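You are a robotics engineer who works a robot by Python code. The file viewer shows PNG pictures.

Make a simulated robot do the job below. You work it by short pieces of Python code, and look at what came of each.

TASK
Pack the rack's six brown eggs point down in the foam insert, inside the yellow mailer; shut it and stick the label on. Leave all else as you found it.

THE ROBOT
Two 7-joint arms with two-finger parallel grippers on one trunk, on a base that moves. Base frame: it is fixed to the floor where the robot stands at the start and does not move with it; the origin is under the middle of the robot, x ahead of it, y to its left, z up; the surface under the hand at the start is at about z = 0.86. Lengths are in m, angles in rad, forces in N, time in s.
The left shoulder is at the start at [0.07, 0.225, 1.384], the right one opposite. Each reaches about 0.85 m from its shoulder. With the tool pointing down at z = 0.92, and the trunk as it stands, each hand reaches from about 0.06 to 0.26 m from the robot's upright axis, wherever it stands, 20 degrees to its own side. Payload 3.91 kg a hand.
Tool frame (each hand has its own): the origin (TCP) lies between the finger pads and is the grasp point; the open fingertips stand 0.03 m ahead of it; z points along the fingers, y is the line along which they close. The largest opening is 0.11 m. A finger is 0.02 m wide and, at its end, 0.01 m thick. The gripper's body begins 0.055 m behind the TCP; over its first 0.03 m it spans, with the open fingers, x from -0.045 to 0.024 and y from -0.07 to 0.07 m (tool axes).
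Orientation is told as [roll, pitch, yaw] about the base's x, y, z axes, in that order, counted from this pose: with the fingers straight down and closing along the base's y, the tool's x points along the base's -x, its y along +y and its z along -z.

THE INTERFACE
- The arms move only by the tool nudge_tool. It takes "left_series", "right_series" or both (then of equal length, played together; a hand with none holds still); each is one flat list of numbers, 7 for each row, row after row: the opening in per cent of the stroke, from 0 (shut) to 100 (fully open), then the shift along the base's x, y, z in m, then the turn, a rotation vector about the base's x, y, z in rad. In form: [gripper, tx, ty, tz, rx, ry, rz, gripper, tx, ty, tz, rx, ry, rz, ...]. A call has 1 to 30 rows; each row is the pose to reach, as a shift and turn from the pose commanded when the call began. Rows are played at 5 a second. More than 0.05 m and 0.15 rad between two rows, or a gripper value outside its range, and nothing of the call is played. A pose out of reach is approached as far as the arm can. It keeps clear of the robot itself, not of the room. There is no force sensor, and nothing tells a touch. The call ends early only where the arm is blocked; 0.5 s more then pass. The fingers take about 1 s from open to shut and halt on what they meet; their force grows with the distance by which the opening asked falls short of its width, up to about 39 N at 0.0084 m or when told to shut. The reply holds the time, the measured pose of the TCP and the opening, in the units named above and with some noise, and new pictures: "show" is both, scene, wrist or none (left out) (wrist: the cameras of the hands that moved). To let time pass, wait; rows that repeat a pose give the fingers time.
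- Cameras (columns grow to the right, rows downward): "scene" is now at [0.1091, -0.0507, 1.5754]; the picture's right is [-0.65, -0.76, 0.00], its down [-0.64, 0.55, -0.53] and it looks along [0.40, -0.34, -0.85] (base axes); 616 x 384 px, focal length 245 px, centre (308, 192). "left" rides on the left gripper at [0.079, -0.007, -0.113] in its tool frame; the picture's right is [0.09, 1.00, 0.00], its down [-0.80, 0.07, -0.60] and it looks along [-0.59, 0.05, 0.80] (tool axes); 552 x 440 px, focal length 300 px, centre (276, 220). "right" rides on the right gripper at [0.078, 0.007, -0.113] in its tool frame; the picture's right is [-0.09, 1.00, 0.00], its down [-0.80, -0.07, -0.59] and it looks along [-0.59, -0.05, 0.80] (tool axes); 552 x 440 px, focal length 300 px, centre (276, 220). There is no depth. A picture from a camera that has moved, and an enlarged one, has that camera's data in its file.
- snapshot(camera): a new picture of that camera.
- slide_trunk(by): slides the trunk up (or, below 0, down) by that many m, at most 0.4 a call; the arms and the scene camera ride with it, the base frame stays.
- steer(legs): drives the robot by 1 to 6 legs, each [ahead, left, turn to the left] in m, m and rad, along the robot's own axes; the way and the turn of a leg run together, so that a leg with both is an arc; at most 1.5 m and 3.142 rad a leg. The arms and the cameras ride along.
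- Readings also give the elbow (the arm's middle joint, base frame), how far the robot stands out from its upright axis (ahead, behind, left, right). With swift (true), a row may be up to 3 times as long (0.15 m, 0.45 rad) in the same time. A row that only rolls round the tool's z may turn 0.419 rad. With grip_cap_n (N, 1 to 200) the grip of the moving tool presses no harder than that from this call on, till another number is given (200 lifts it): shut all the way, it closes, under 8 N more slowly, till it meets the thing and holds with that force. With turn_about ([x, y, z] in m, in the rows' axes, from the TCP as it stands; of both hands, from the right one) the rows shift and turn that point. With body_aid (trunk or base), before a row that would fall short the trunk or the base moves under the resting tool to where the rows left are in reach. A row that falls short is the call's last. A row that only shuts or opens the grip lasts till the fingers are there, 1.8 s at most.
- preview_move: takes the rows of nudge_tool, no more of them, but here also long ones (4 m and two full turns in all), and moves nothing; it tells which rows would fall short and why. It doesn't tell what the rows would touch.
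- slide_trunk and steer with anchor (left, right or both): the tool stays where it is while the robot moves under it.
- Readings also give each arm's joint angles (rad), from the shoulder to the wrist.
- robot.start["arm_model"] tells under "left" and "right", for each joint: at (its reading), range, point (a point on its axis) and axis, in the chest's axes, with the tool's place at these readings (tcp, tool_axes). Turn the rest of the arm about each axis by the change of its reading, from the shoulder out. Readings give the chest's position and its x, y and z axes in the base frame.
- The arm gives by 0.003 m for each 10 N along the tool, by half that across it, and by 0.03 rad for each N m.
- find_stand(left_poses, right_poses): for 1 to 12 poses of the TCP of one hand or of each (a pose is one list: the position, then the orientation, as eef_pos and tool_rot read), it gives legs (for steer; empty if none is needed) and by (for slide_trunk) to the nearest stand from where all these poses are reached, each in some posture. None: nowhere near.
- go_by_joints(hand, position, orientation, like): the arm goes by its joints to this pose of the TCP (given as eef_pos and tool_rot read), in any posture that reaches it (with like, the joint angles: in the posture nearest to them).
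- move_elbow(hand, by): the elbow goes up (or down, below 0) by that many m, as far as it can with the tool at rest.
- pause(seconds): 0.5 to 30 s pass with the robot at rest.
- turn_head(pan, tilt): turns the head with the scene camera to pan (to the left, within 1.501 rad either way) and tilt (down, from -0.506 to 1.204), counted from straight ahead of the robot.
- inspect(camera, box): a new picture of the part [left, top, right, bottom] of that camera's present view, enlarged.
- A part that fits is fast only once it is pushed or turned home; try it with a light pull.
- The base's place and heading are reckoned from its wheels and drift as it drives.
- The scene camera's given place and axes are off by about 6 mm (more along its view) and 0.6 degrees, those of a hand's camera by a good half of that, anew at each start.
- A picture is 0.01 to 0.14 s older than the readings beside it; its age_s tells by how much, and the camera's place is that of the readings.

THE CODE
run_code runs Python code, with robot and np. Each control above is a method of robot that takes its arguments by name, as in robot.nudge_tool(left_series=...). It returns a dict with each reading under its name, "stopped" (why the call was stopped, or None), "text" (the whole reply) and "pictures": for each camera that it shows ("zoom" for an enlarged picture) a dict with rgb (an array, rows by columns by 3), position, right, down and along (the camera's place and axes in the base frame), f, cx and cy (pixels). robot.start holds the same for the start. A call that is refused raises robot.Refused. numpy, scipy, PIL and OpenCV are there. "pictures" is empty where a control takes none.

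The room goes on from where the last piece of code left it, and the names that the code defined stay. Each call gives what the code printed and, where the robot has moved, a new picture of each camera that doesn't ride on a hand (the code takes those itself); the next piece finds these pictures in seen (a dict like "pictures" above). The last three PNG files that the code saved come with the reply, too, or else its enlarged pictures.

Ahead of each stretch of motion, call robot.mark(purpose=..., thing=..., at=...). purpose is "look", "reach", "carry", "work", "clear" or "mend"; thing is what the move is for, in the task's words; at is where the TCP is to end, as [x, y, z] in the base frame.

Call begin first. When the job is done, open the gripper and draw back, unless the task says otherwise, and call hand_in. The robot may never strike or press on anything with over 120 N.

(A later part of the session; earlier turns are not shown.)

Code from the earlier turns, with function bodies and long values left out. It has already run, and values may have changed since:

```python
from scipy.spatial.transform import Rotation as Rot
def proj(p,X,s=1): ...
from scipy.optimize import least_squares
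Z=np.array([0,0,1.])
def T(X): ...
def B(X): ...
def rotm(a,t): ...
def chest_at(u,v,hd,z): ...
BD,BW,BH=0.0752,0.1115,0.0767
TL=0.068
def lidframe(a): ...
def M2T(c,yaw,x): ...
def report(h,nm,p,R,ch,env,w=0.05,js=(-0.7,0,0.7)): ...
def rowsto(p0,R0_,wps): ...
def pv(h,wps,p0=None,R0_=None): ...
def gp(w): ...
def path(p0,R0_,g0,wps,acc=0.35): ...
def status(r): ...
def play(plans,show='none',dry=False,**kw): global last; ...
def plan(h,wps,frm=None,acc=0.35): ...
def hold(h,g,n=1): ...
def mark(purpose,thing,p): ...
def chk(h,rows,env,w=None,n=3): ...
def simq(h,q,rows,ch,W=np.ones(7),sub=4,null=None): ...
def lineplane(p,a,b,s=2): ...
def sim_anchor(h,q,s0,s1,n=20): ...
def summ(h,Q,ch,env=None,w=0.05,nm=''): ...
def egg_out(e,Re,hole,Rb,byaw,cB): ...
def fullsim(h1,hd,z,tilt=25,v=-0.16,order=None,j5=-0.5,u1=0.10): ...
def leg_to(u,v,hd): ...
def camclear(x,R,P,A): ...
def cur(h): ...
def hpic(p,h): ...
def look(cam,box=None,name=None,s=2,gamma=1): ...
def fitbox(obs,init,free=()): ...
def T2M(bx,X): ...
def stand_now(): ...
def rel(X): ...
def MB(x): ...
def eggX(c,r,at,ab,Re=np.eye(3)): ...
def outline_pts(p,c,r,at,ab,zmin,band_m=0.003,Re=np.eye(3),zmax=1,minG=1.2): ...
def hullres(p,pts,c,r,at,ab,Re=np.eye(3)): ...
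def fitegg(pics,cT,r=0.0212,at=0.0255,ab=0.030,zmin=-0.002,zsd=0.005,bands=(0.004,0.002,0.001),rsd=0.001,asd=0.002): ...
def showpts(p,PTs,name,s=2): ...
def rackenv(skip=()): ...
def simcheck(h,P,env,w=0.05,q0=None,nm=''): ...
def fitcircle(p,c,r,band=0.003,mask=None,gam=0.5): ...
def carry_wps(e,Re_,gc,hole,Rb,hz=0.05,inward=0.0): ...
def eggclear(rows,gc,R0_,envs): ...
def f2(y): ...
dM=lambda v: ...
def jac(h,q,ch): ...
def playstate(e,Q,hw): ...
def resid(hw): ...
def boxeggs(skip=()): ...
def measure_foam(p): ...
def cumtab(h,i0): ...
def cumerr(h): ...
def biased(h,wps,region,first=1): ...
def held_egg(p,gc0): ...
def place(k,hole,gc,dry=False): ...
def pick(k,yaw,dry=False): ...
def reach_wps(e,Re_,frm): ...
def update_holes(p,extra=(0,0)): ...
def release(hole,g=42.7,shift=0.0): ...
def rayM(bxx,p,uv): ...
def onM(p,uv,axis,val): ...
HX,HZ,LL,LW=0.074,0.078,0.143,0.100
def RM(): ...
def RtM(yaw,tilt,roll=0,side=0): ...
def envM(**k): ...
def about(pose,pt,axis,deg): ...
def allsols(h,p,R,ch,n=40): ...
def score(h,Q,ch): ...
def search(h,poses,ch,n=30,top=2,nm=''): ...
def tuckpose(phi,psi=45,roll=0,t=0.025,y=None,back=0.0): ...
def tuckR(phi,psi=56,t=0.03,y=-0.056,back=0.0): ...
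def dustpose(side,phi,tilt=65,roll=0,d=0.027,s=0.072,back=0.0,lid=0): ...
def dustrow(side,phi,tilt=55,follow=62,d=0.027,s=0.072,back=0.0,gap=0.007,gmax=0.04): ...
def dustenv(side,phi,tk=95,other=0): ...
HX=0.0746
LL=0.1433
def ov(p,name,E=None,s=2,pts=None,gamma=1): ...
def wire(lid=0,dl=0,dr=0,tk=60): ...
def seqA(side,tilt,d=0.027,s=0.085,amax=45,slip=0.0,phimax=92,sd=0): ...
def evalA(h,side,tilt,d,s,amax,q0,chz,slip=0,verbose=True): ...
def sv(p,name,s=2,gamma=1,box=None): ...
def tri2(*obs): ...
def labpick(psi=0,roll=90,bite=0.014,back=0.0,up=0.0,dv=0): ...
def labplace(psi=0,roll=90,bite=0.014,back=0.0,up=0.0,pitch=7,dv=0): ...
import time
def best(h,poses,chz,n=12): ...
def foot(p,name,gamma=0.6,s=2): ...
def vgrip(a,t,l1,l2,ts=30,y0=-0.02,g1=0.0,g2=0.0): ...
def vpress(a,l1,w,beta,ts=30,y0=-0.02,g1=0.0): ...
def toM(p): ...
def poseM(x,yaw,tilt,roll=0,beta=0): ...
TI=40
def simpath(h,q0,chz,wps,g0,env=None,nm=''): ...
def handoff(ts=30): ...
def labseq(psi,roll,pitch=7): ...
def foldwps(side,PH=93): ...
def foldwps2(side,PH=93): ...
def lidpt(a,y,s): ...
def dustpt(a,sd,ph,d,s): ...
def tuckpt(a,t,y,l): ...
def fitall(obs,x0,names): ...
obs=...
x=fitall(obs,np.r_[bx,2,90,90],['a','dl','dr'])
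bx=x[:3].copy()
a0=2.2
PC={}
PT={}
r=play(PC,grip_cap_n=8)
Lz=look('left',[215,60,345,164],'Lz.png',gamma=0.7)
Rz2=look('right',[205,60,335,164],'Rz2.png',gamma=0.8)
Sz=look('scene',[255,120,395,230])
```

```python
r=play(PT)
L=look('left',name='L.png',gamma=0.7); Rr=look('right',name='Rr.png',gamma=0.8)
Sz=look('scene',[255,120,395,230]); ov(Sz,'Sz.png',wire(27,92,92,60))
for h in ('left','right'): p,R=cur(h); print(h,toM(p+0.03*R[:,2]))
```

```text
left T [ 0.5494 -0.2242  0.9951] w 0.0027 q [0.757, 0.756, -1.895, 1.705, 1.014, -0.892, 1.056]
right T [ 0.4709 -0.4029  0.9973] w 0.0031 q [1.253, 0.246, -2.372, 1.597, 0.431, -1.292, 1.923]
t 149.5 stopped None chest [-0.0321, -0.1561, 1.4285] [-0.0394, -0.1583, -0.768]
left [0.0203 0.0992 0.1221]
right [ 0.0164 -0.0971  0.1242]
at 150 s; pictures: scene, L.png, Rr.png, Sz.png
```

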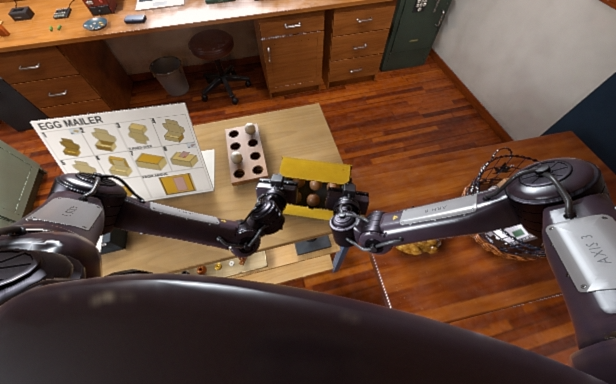

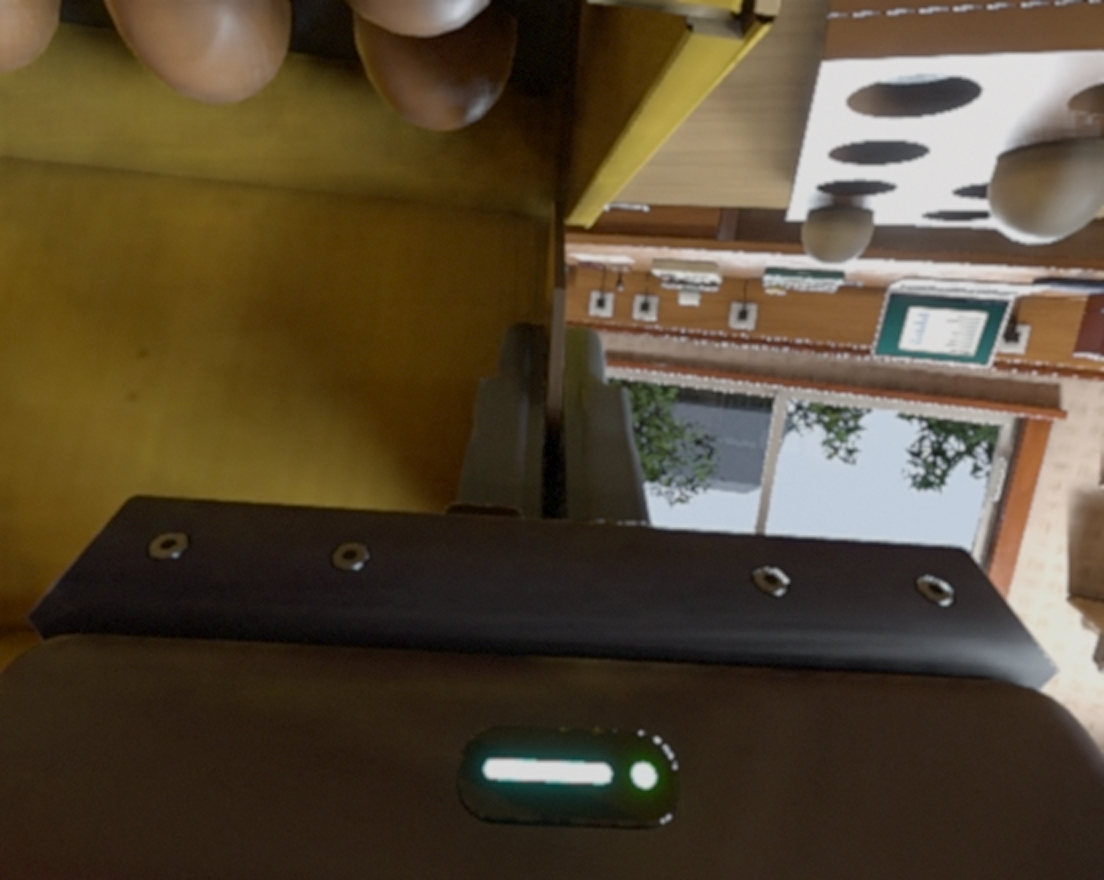

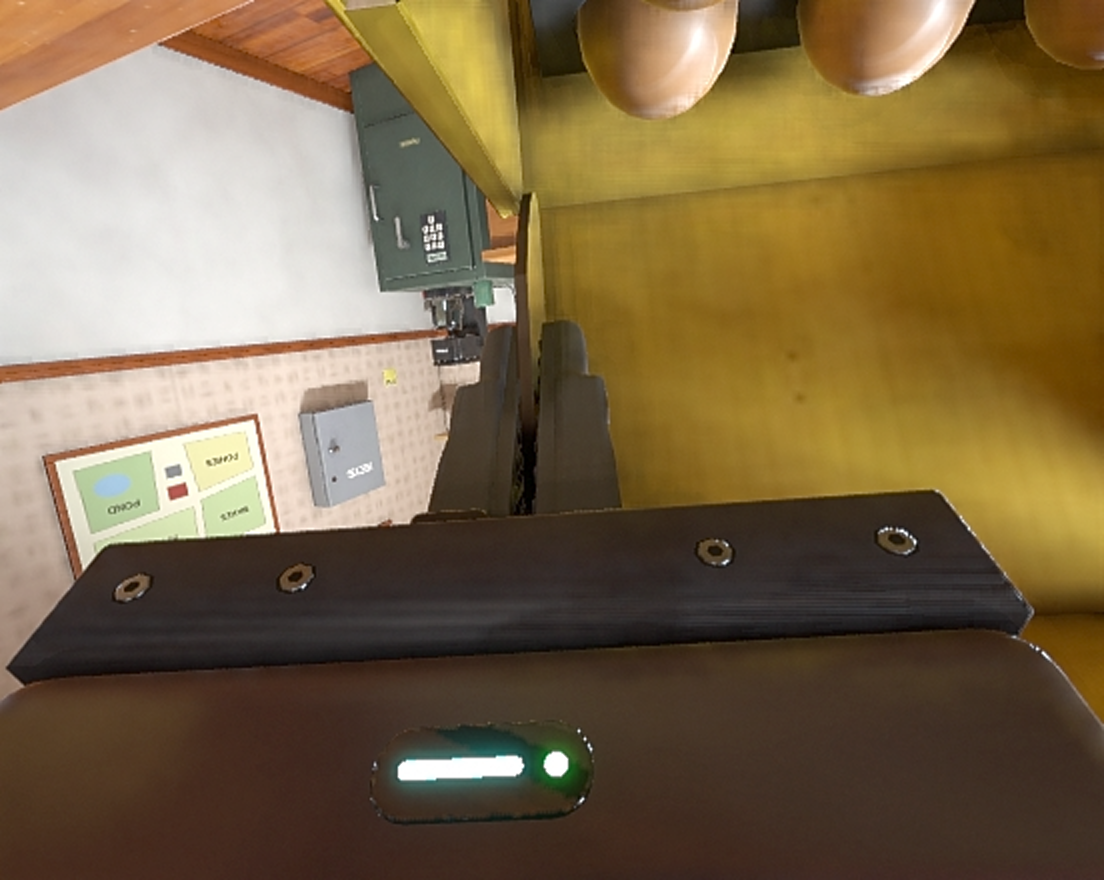

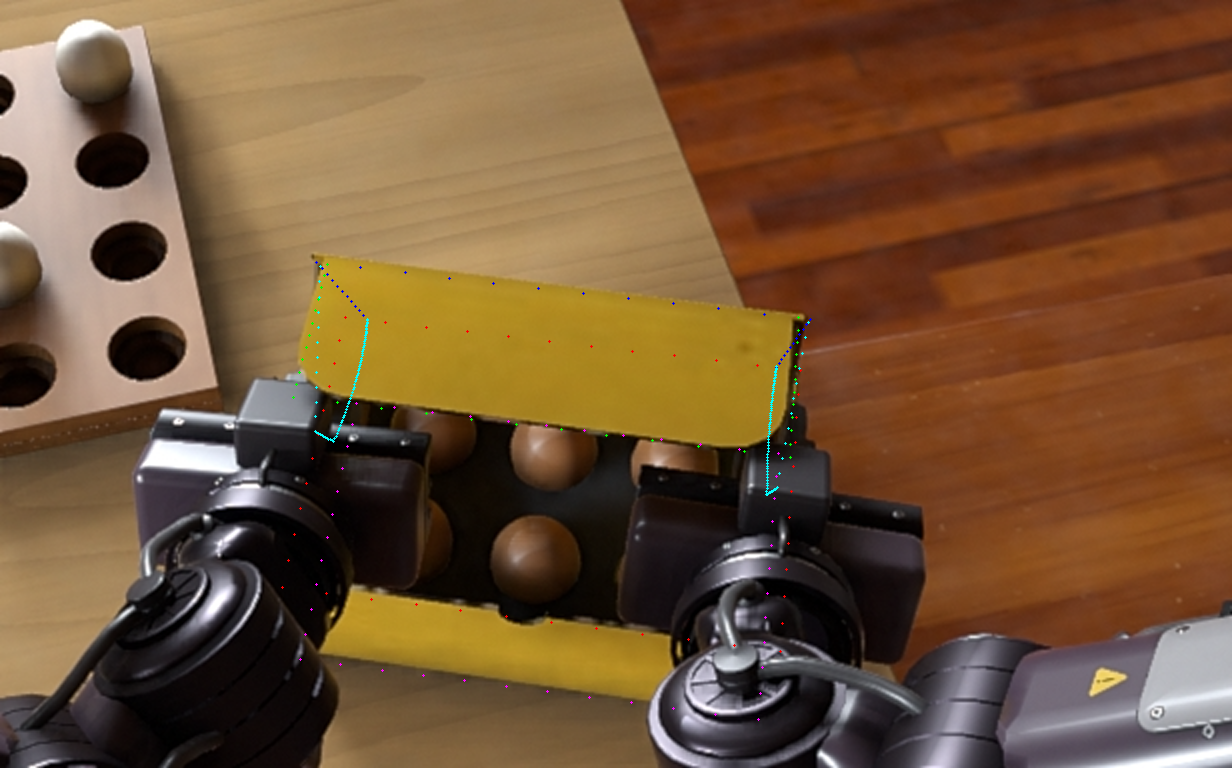

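```python
Lz=look('left',[215,60,345,164],'Lz.png',gamma=0.6)
Rz2=look('right',[205,60,335,164],'Rz2.png',gamma=0.8)
Sz=look('scene',[275,150,365,225],'Sz.png')
```

```text
at 150 s; pictures: Lz.png, Rz2.png, Sz.png
```

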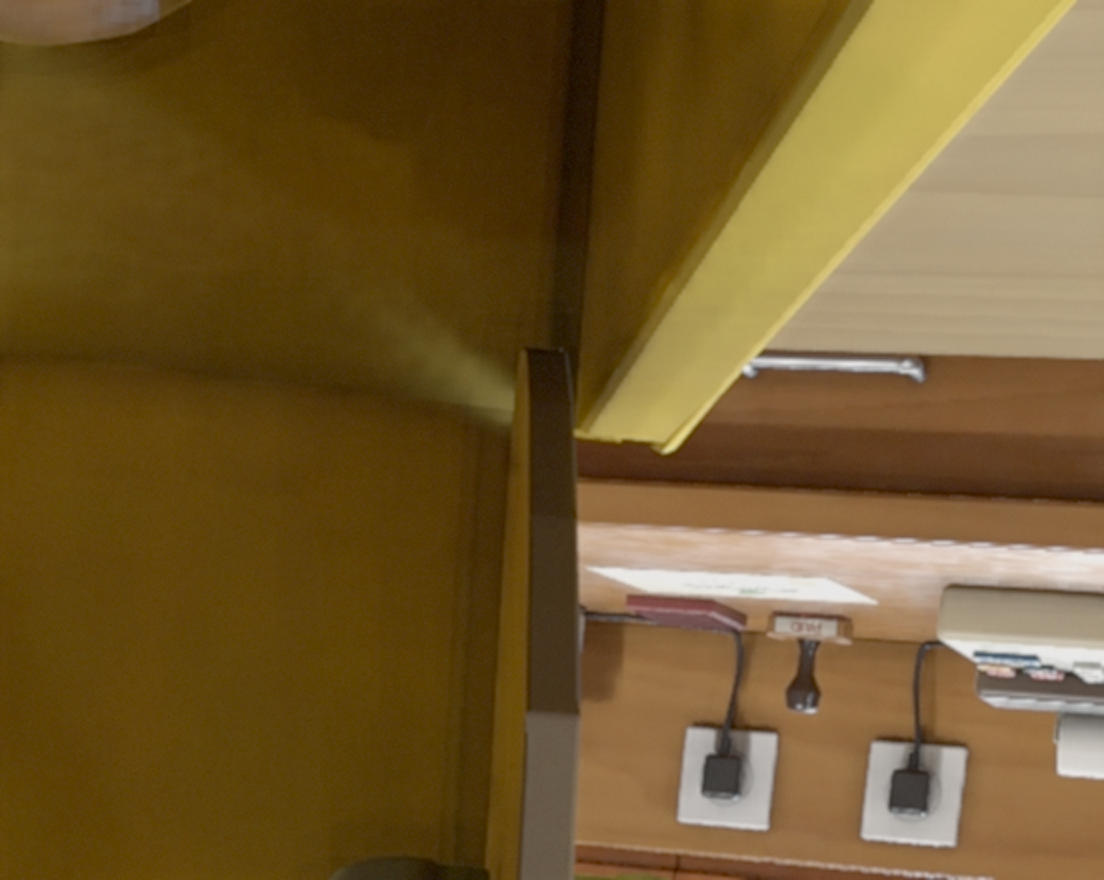

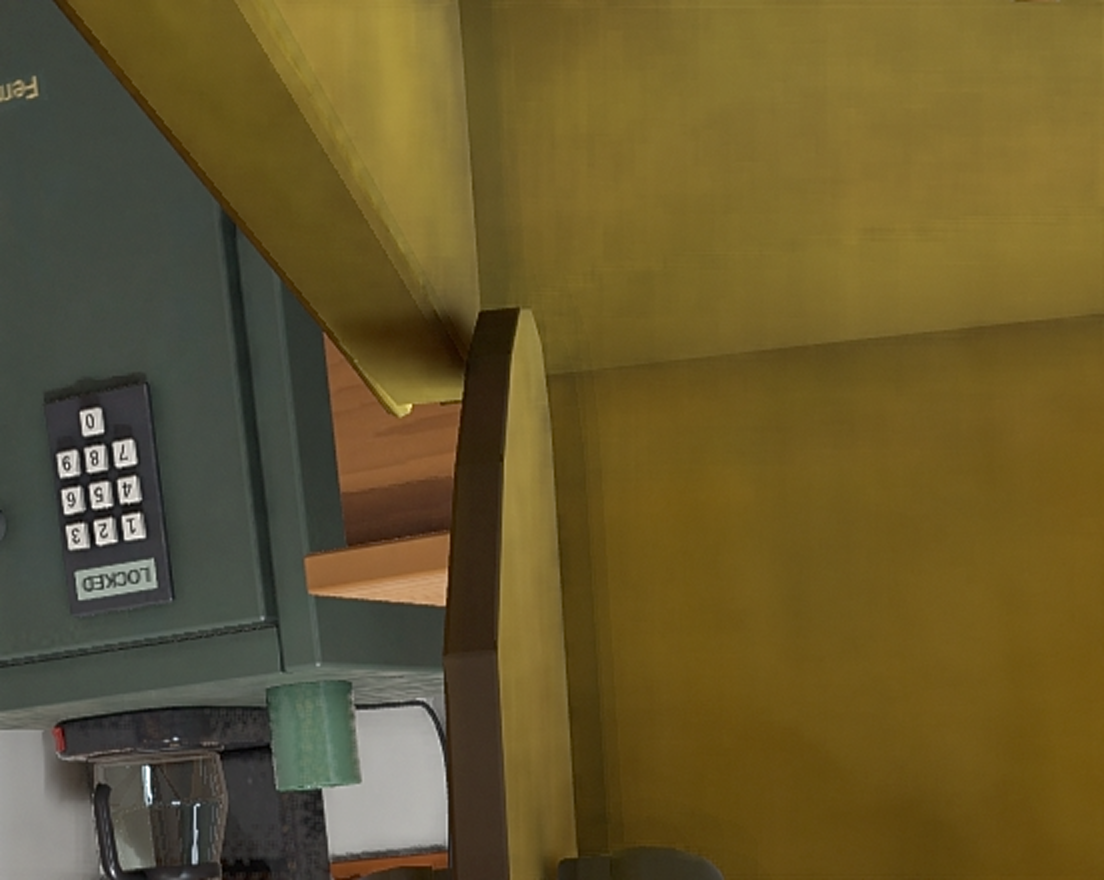

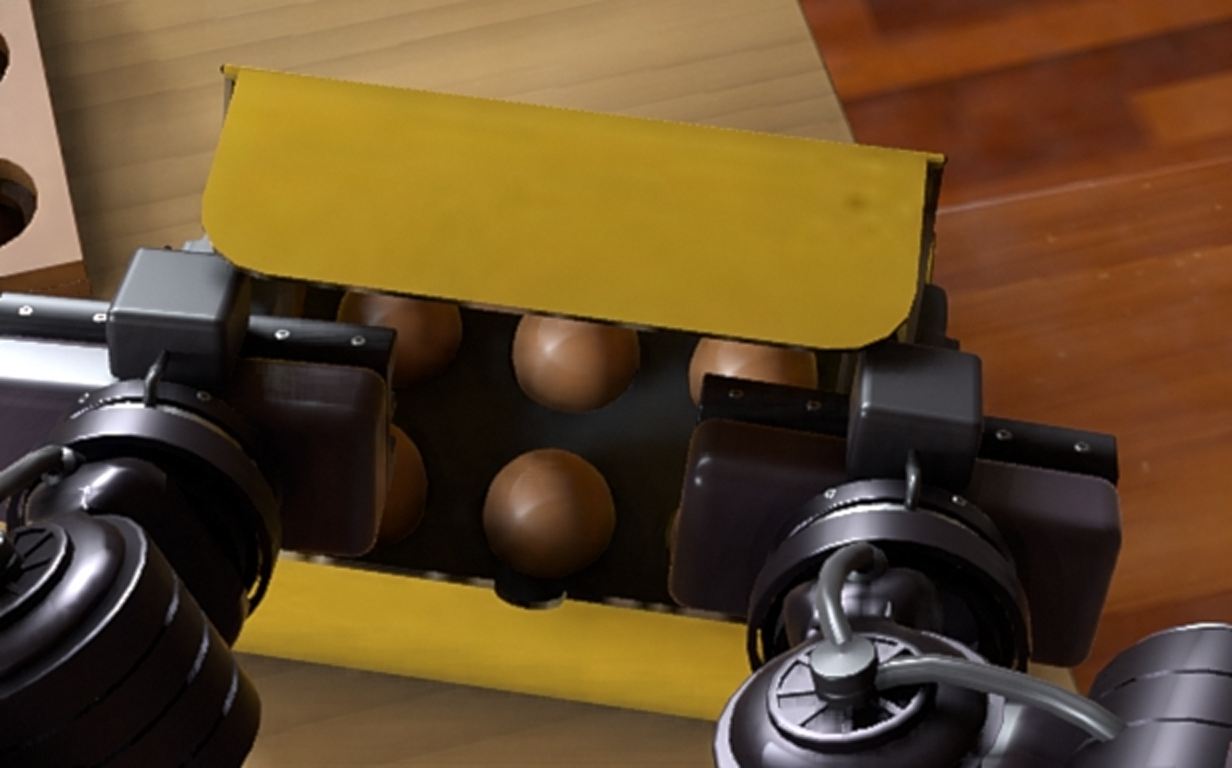

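```python
obs=[(Sz,(221,67),lambda x:lidpt(x[3],.1,LL)),(Sz,(947,158),lambda x:lidpt(x[3],-.1,LL)),(Sz,(531,588),(-0.074,0,0.0767)),
     (Sz,(560,316),lambda x:tuckpt(x[3],x[4],0,TL)),
     (Lz,(670,452),(BD,BW,0.078)),(Rz2,(398,413),(BD,-BW,0.078)),(L,(780,14),(-BD,BW,0.078)),
     (Lz,(553,712),lambda x:dustpt(x[3],1,x[5],.066,.062)),(Rz2,(470,652),lambda x:dustpt(x[3],-1,x[6],.066,.062))]
x=fitall(obs,np.r_[bx,26.5,60,92,92],['a','t','dl','dr']); print(bx)
```

```text
[  0.5202  -0.3175 -23.1548] {'a': np.float64(26.6), 't': np.float64(63.7), 'dl': np.float64(93.1), 'dr': np.float64(92.0)} res [ 1.6 -0.6  0.2 -1.5  0.7  0.7 -3.9 -0.1  0.4 -0.9 -0.9 -0.1 -0.5 -1.   0.1 -1.6 -0.1 -1.   0.   0.   0.  -0. ]
[  0.5179  -0.318  -22.5847]
at 150 s; pictures: none, as the robot has not moved
```

```python
bx=x[:3].copy(); A1=26.6; TS=32
p,R=cur('right'); print(toM(p+0.03*R[:,2]))
w=[(16,*poseM([-0.034,-0.1025,0.125],6,55),0.07),(22,*poseM([-0.042,-0.14,0.14],30,45),0.15),(42,*poseM([-0.035,-0.145,0.22],62,36,0,-5),0.2),
     (60,*poseM([-0.01,-0.06,0.243],88,TS,0,-13),0.15),(*vgrip(A1,62,.019,.048,TS,g1=0.003,g2=0.003),0.05)]
p1=p+dM([0,-0.003,0])
rows=[(10,p+dM([0,-0.001,0]),R),(16,p1,R)]+path(p1,R,16,w)
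PH={'right':(p,R,rows)}
E=envM(lid=A1,dl=92,dr=87,tk=62)
chk('right',rows[:12],E,n=5); chk('right',rows[12:-3],E,n=5); chk('right',rows[-1:],E,n=5)
Q=simcheck('right',PH['right'],None); print(np.round(Q[:,2],2))
play(PH,dry=True)
```

```text
[ 0.0154 -0.0983  0.1242]
[('tuck/motor', -0.002, 1), ('dustR/fin-', 0.0007, 0), ('dustR/tip-', 0.0015, 0), ('dustR/tip+', 0.0074, 0), ('dustR/fin+', 0.0084, 0)]
[('tuck/tip-', 0.0133, 13), ('lid/tip-', 0.0134, 13), ('tuck/tip+', 0.0218, 13), ('dustR/tip+', 0.0259, 0), ('dustR/tip-', 0.0301, 8)]
[('tuck/tip+', 0.004, 0), ('lid/tip-', 0.0045, 0), ('tuck/tip-', 0.0164, 0), ('lid/fin-', 0.0192, 0), ('tuck/fin-', 0.0196, 0)]
         j3 0.19 j2min 0.11 body 0.128 dq 0.17 sw 128 q [ 1.68  0.11 -2.28  1.14 -0.44  0.86  1.47]
   cam self 0.07 rows 29
[-2.37 -2.38 -2.37 -2.35 -2.33 -2.31 -2.29 -2.28 -2.3  -2.32 -2.35 -2.36 -2.36 -2.36 -2.35 -2.35 -2.34 -2.34 -2.32 -2.31 -2.3  -2.29 -2.28 -2.28
 -2.28 -2.28 -2.28 -2.28 -2.28]
29 rows: every row is in reach
at 150 s; pictures: scene
```

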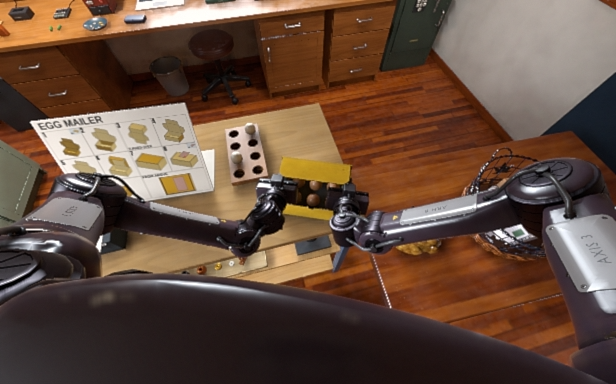

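```python
mark('reach','lid and tuck flap of the yellow mailer',rows[-1][1])
r=play({'right':hold('right',14)},grip_cap_n=20)
p,R=cur('right')
PH={'right':(p,R,path(p,R,14,[(17,*poseM([0.0,-0.1015,0.124],2,62),0.06)]+w))}
chk('right',PH['right'][2][1:-3],E,n=4)
r=play(PH)
Rr=look('right',name='Rr.png',gamma=0.8)
Sz=look('scene',[255,120,395,230]); ov(Sz,'Sz.png',wire(A1,92,88,62))
p,R=cur('right'); print(toM(p+0.03*R[:,2]),toM(PH['right'][2][-1][1]+0.03*R[:,2]))
```

```text
left T [ 0.5491 -0.2239  0.9949] w 0.0027 q [0.757, 0.752, -1.897, 1.703, 1.018, -0.892, 1.054]
right T [ 0.4694 -0.4036  0.9963] w 0.0157 q [1.248, 0.244, -2.368, 1.592, 0.431, -1.293, 1.922]
t 151.1 stopped None chest [-0.0324, -0.1559, 1.4285] [-0.0395, -0.1583, -0.768]
[('tuck/motor', 0.0057, 0), ('dustR/tip-', 0.0072, 3), ('dustR/fin-', 0.0082, 0), ('dustR/tip+', 0.0088, 5)]
left T [ 0.5475 -0.222   0.9945] w 0.0027 q [0.756, 0.752, -1.899, 1.702, 1.023, -0.892, 1.052]
right T [ 0.5115 -0.3443  1.0886] w 0.0631 q [1.597, 0.136, -2.1, 1.08, -0.707, 0.803, 1.258]
t 158.9 stopped None chest [-0.0323, -0.1554, 1.4299] [-0.0394, -0.1583, -0.768]
[-0.0056 -0.0122  0.2042] [-0.0058 -0.0124  0.2057]
at 159 s; pictures: scene, Rr.png, Sz.png
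```

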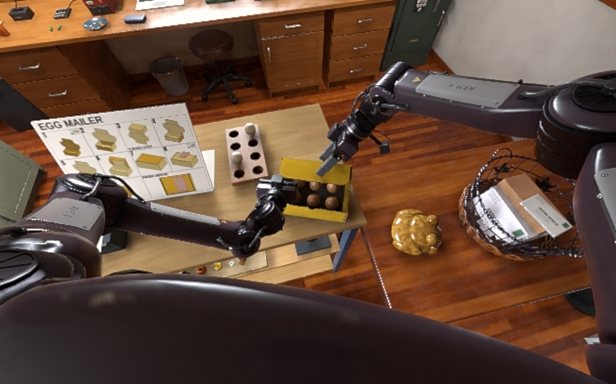

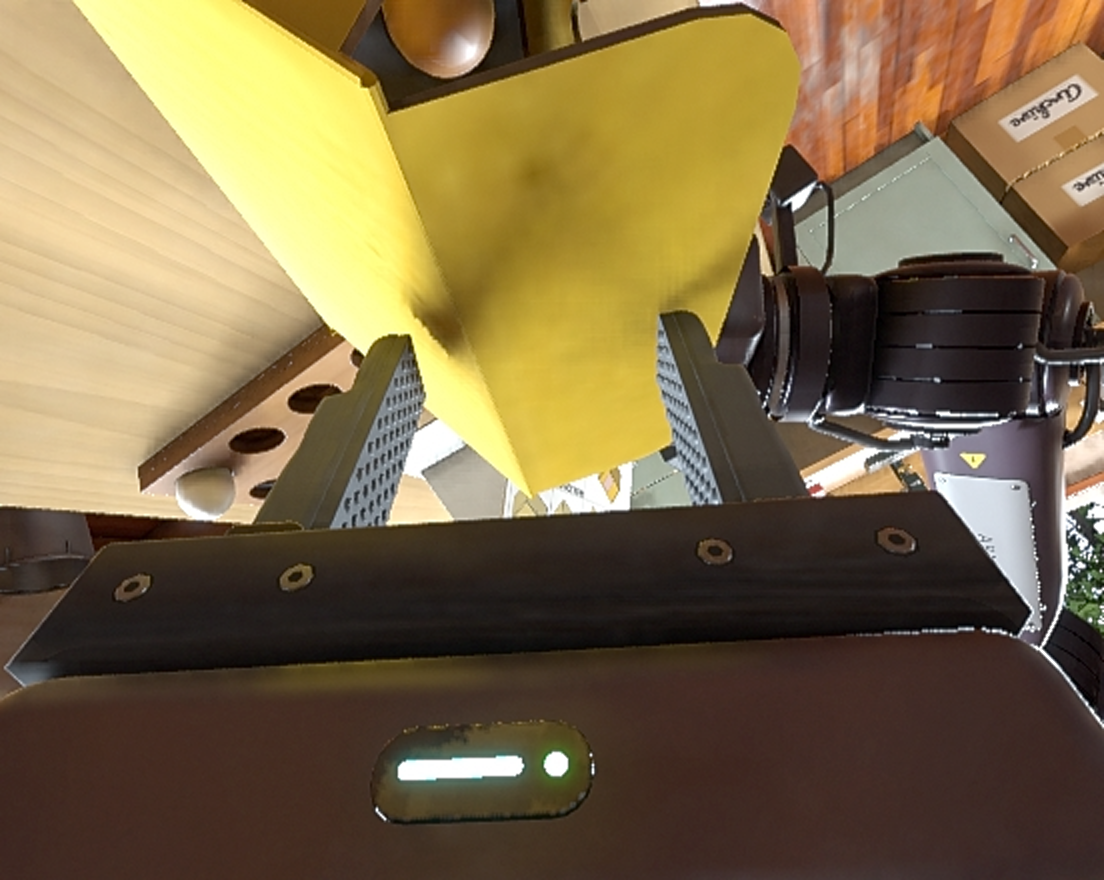

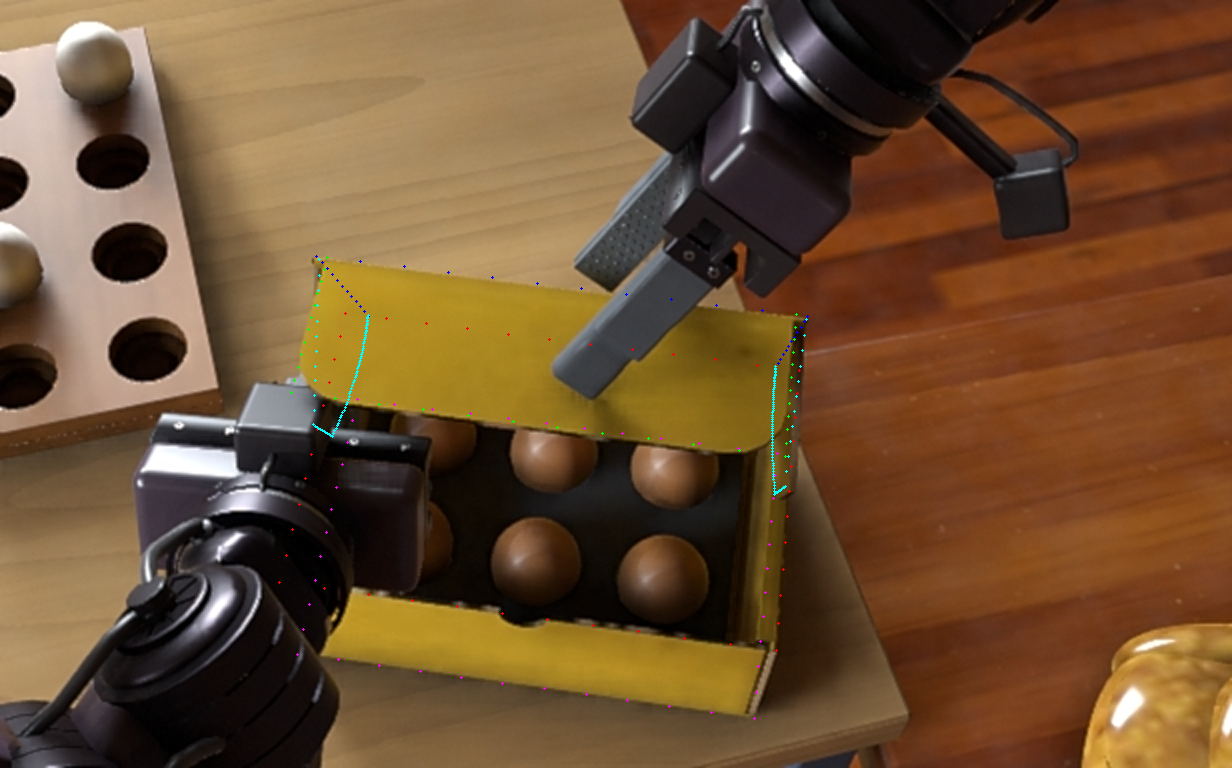

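```python
Sz=look('scene',[328,158,372,222],'Sz.png')
Rz2=look('right',[150,0,370,176],'Rz2.png')
Lz=look('left',[0,0,330,264],'Lz.png',gamma=0.6)
```

```text
at 159 s; pictures: Sz.png, Rz2.png, Lz.png
```

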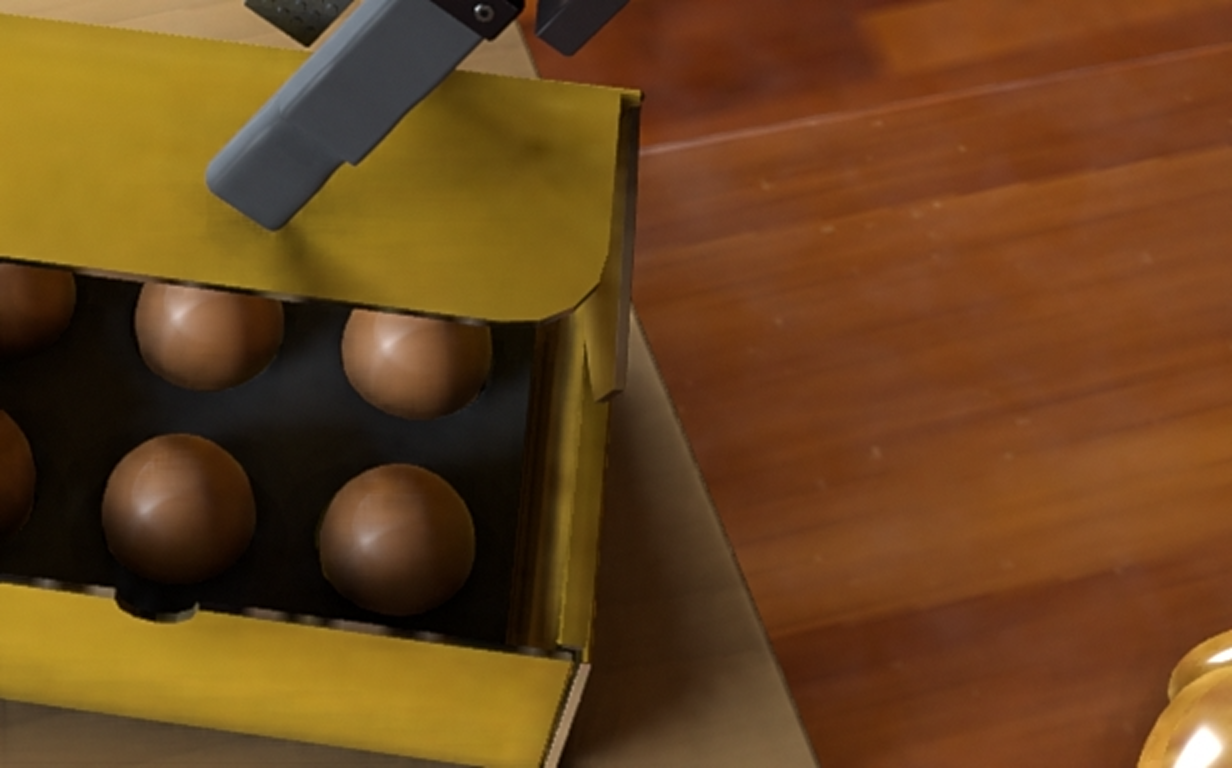

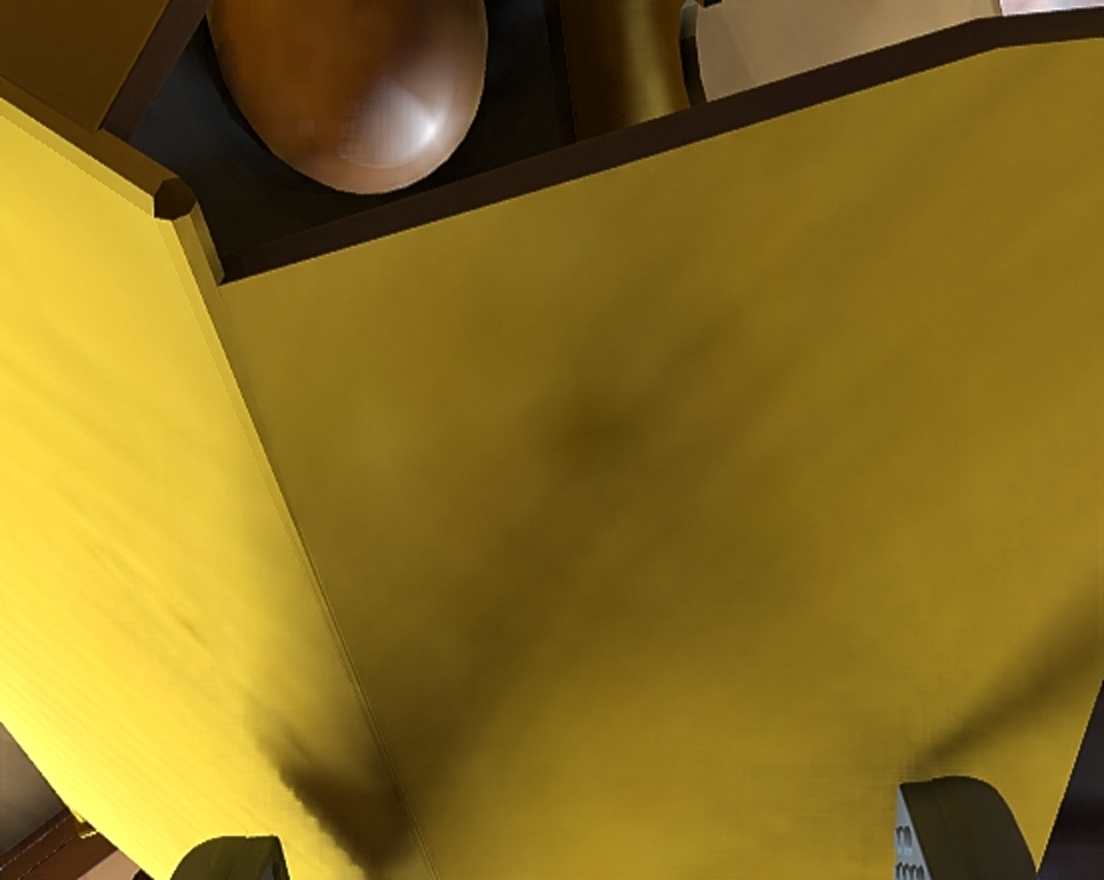

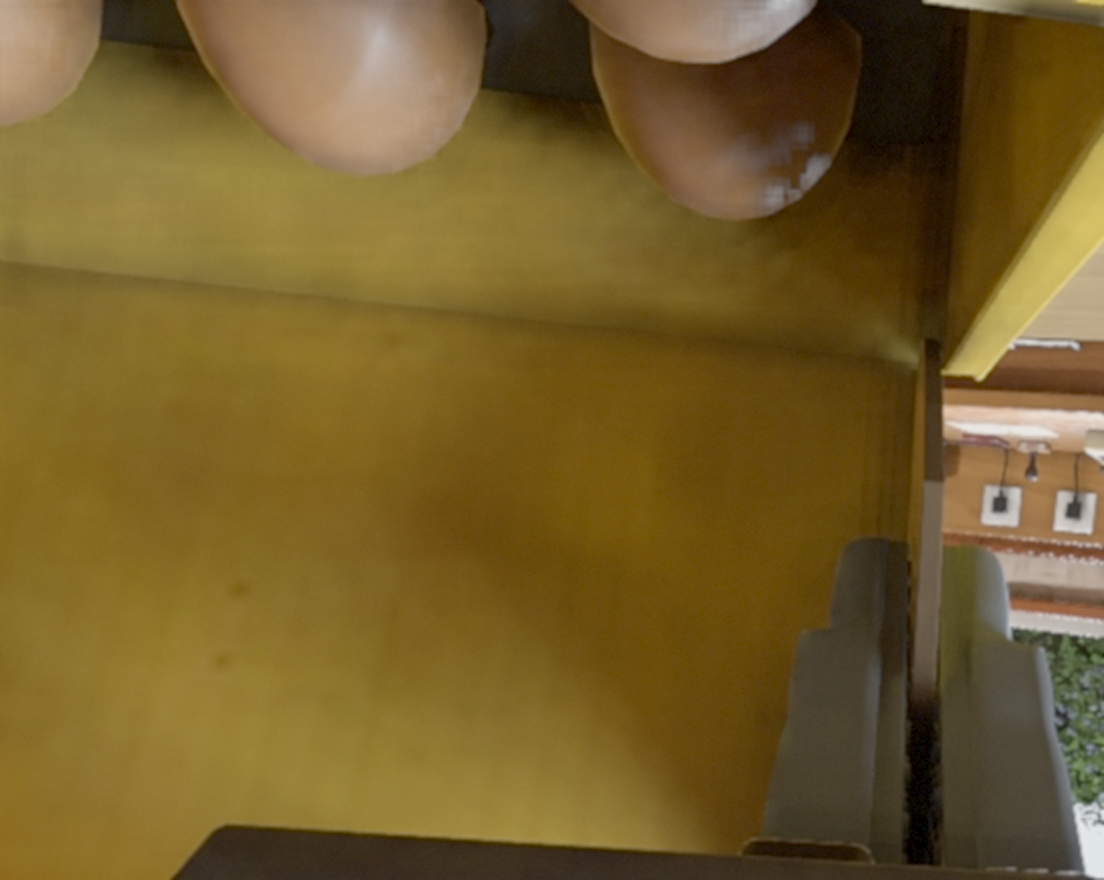

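```python
def labseq2(psi,roll,pitch=7,via=None):
    a=labpick(psi,roll,back=0.06); w=[(0,*labpick(psi,roll),0.2),(0,*labpick(psi,roll,up=0.04,back=0.01),0.2)]
    w+=[(0,*labplace(psi,roll,up=0.05,pitch=pitch),0.3),(0,*labplace(psi,roll,pitch=pitch),0.2),(10,*labplace(psi,roll,back=0.03,pitch=pitch),0.2)]
    return [a]+[r[1:] for r in path(*a,0,w,acc=2)]
t0=time.time()
for stt in ((-0.05,-0.16,-10,1.33),(-0.05,-0.16,0,1.33),(-0.09,-0.16,-5,1.33),(-0.09,-0.16,-5,1.28),(-0.05,-0.1,0,1.33),(-0.05,-0.16,0,1.38)):
    chl=chest_at(*stt)
    for psi in (-15,-25):
        for roll in (90,-90):
            b=best('left',labseq2(psi,roll),chl,12); print(stt,psi,roll,f'{b[0]:.2f}',b[1],np.round(b[2][0],2) if b[2] is not None else '',np.round(b[2][-1],2) if b[2] is not None else '')
print(time.time()-t0)
```

```text
(-0.05, -0.16, -10, 1.33) -15 90 0.35 j1 0.35 body 0.052 cam 0.086 dq 0.21 sw 130->24 [-0.6   1.   -0.27  0.99  1.05  0.76  0.03] [ 0.04  0.34 -0.95  1.68  0.43 -0.09 -1.27]
(-0.05, -0.16, -10, 1.33) -15 -90 0.00 j2 0.37 body -0.005 cam 0.037 dq 0.19 sw 81->-9 [-0.66  0.66  0.54  1.18 -0.26  0.95  2.19] [-0.25  0.02 -0.5   1.7   0.01 -0.03  1.5 ]
(-0.05, -0.16, -10, 1.33) -25 90 0.41 j1 0.41 body 0.093 cam 0.086 dq 0.24 sw 114->35 [-0.42  0.92 -0.17  0.75  0.87  1.16  0.01] [ 0.1   0.45 -0.91  1.68  0.22 -0.01 -1.13]
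(-0.05, -0.16, -10, 1.33) -25 -90 -0.53 j2 -0.10 body -0.071 cam 0.062 dq 0.31 sw 73->-44 [-0.25  0.89  0.42  0.56 -1.15  1.17  1.46] [-0.26 -0.45  0.12  1.63 -0.78 -0.23  1.14]
(-0.05, -0.16, 0, 1.33) -15 90 0.38 j2 0.56 body 0.043 cam 0.085 dq 0.19 sw 114->23 [-0.34  1.03 -0.38  1.09  0.73  0.79 -0.22] [ 0.15  0.24 -1.07  1.57  0.35 -0.09 -1.26]
(-0.05, -0.16, 0, 1.33) -15 -90 0.15 j7 0.15 body 0.038 cam 0.037 dq 0.19 sw 110->21 [-0.38  1.   -0.29  1.11  0.64  0.82  2.85] [ 0.13  0.22 -1.03  1.57  0.32 -0.08  1.85]
(-0.05, -0.16, 0, 1.33) -25 90 0.64 j4 0.64 body 0.088 cam 0.085 dq 0.23 sw 108->37 [-0.13  0.99 -0.45  0.83  0.65  1.1  -0.18] [ 0.28  0.35 -1.1   1.56  0.18 -0.01 -1.08]
(-0.05, -0.16, 0, 1.33) -25 -90 0.50 j7 0.53 body 0.058 cam 0.022 dq 0.21 sw 92->19 [-0.26  0.94 -0.07  0.93 -0.01  1.13  2.43] [ 0.1   0.23 -0.83  1.57 -0.04  0.    1.85]
(-0.09, -0.16, -5, 1.33) -15 90 0.61 j5 0.61 body 0.079 cam 0.082 dq 0.21 sw 118->32 [-0.3   1.03 -0.45  0.97  0.85  0.76 -0.09] [ 0.24  0.29 -1.05  1.53  0.38 -0.1  -1.15]
(-0.09, -0.16, -5, 1.33) -15 -90 0.34 j2 0.45 body 0.038 cam 0.036 dq 0.19 sw 84->9 [-0.45  0.81  0.21  1.11 -0.01  0.89  2.38] [ 0.02  0.12 -0.71  1.54  0.12 -0.05  1.71]
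(-0.09, -0.16, -5, 1.33) -25 90 0.52 j4 0.52 body 0.126 cam 0.082 dq 0.28 sw 110->52 [ 0.01  0.93 -0.59  0.56  0.93  1.13  0.1 ] [ 0.44  0.44 -1.23  1.51  0.31 -0.02 -0.89]
(-0.09, -0.16, -5, 1.33) -25 -90 0.46 j2 0.46 body 0.054 cam 0.030 dq 0.24 sw 80->9 [-0.19  0.91  0.11  0.79 -0.43  1.14  2.1 ] [ 0.03  0.12 -0.54  1.51 -0.23 -0.    1.72]
(-0.09, -0.16, -5, 1.28) -15 90 0.41 j1 0.41 body 0.072 cam 0.079 dq 0.21 sw 111->25 [-0.63  1.07 -0.02  1.24  0.62  0.72 -0.24] [ 0.17  0.28 -0.92  1.69  0.28 -0.21 -1.25]
(-0.09, -0.16, -5, 1.28) -15 -90 0.33 j7 0.33 body 0.059 cam 0.039 dq 0.18 sw 95->19 [-0.64  0.93  0.23  1.29  0.26  0.78  2.64] [ 0.11  0.22 -0.83  1.69  0.22 -0.2   1.82]
(-0.09, -0.16, -5, 1.28) -25 90 0.56 j4 0.56 body 0.092 cam 0.082 dq 0.21 sw 89->24 [-0.46  0.97  0.22  1.07 -0.07  1.04 -0.68] [ 0.14  0.29 -0.73  1.67 -0.07 -0.11 -1.21]
(-0.09, -0.16, -5, 1.28) -25 -90 0.52 j2 0.52 body 0.068 cam 0.032 dq 0.21 sw 79->13 [-0.4   0.92  0.34  1.03 -0.41  1.03  2.21] [ 0.06  0.18 -0.58  1.67 -0.19 -0.13  1.81]
(-0.05, -0.1, 0, 1.33) -15 90 0.20 j5 0.20 body 0.074 cam 0.070 dq 0.19 sw 151->49 [ 0.19  1.21 -1.43  1.16  1.26  0.32  0.03] [ 0.52  0.15 -1.56  1.38  0.68 -0.26 -0.93]
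(-0.05, -0.1, 0, 1.33) -15 -90 -0.55 j2 0.07 body -0.074 cam 0.062 dq 0.16 sw 60->-26 [-0.43  0.54  0.47  1.34 -0.57  0.7   1.91] [-0.16 -0.27 -0.55  1.43 -0.09 -0.02  1.27]
(-0.05, -0.1, 0, 1.33) -25 90 0.49 j2 0.49 body 0.064 cam 0.085 dq 0.18 sw 116->29 [-0.28  1.06 -0.49  1.11  0.72  0.89 -0.23] [ 0.3   0.17 -1.13  1.43  0.21 -0.03 -1.14]
(-0.05, -0.1, 0, 1.33) -25 -90 0.14 j2 0.34 body 0.012 cam 0.036 dq 0.17 sw 84->5 [-0.41  0.84  0.13  1.19 -0.22  0.96  2.22] [ 0.08  0.02 -0.78  1.43 -0.07 -0.02  1.68]
(-0.05, -0.16, 0, 1.38) -15 90 0.50 j5 0.51 body 0.057 cam 0.085 dq 0.25 sw 116->36 [-0.04  0.87 -0.7   0.7   0.95  0.89 -0.03] [ 0.29  0.24 -1.29  1.37  0.52 -0.01 -1.06]
(-0.05, -0.16, 0, 1.38) -15 -90 0.13 j7 0.13 body 0.041 cam 0.029 dq 0.22 sw 106->25 [-0.15  0.87 -0.45  0.83  0.69  0.95  2.87] [ 0.18  0.2  -1.13  1.39  0.4   0.04  1.95]
(-0.05, -0.16, 0, 1.38) -25 90 0.49 j2 0.52 body 0.056 cam 0.090 dq 0.26 sw 91->20 [ 0.01  0.86 -0.3   0.61 -0.01  1.28 -0.77] [ 0.12  0.2  -0.87  1.39 -0.01  0.14 -1.3 ]
(-0.05, -0.16, 0, 1.38) -25 -90 0.46 j2 0.51 body 0.053 cam 0.015 dq 0.26 sw 90->18 [ 0.01  0.86 -0.28  0.61 -0.06  1.28  2.33] [ 0.1   0.18 -0.83  1.39 -0.04  0.14  1.81]
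17.382338047027588
at 159 s; pictures: none, as the robot has not moved
```

```python
p,R=cur('left'); print(toM(p+0.03*R[:,2]))
wl=[(17,*poseM([0.002,0.1015,0.124],-2,62),0.06),(17,*poseM([-0.034,0.1025,0.125],-6,57,0),0.07),(22,*poseM([-0.055,0.15,0.135],-18,58,12),0.14),(25,*poseM([-0.06,0.2,0.15],-22,62,30),0.14)]
PL={'left':(p,R,path(p,R,14,wl))}
E=envM(lid=A1-1,dl=85,dr=83,tk=62)
chk('left',PL['left'][2][1:],E,n=5); Q=simcheck('left',PL['left'],None)
if play(PL,dry=True):
    mark('clear','left side flap of the yellow mailer',wl[-1][1])
    r=play({'left':hold('left',14)},grip_cap_n=20)
    p,R=cur('left'); r=play({'left':(p,R,path(p,R,14,wl))})
    Rr=look('right',name='Rr.png',gamma=0.8); L=look('left',name='L.png',gamma=0.8)
    Sz=look('scene',[265,145,375,230],'Sz.png')
```

```text
[0.0147 0.0994 0.1215]
[('tuck/motor', 0.0034, 0), ('dustL/tip+', 0.0039, 3), ('dustL/fin+', 0.0049, 0), ('dustL/tip-', 0.0109, 4), ('dustL/fin-', 0.0119, 1)]
         j5 0.49 j2min 0.78 body 0.127 dq 0.09 sw 137 q [ 0.9   1.38 -2.07  1.99  0.67 -0.23  0.6 ]
   cam self 0.045 rows 15
15 rows: every row is in reach
left T [ 0.5473 -0.2251  0.992 ] w 0.016 q [0.752, 0.745, -1.895, 1.696, 1.021, -0.892, 1.052]
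right T [ 0.512  -0.3444  1.0888] w 0.0627 q [1.599, 0.138, -2.1, 1.08, -0.707, 0.803, 1.258]
t 160.3 stopped None chest [-0.0319, -0.1554, 1.4299] [-0.0394, -0.1583, -0.768]
left T [ 0.5254 -0.0898  1.0262] w 0.0271 q [0.864, 1.386, -2.03, 2.0, 0.674, -0.239, 0.583]
right T [ 0.512  -0.3445  1.0889] w 0.063 q [1.6, 0.14, -2.1, 1.082, -0.707, 0.805, 1.257]
t 164.5 stopped None chest [-0.0311, -0.1557, 1.4288] [-0.0394, -0.1583, -0.768]
at 164 s; pictures: scene, Rr.png, L.png, Sz.png
```

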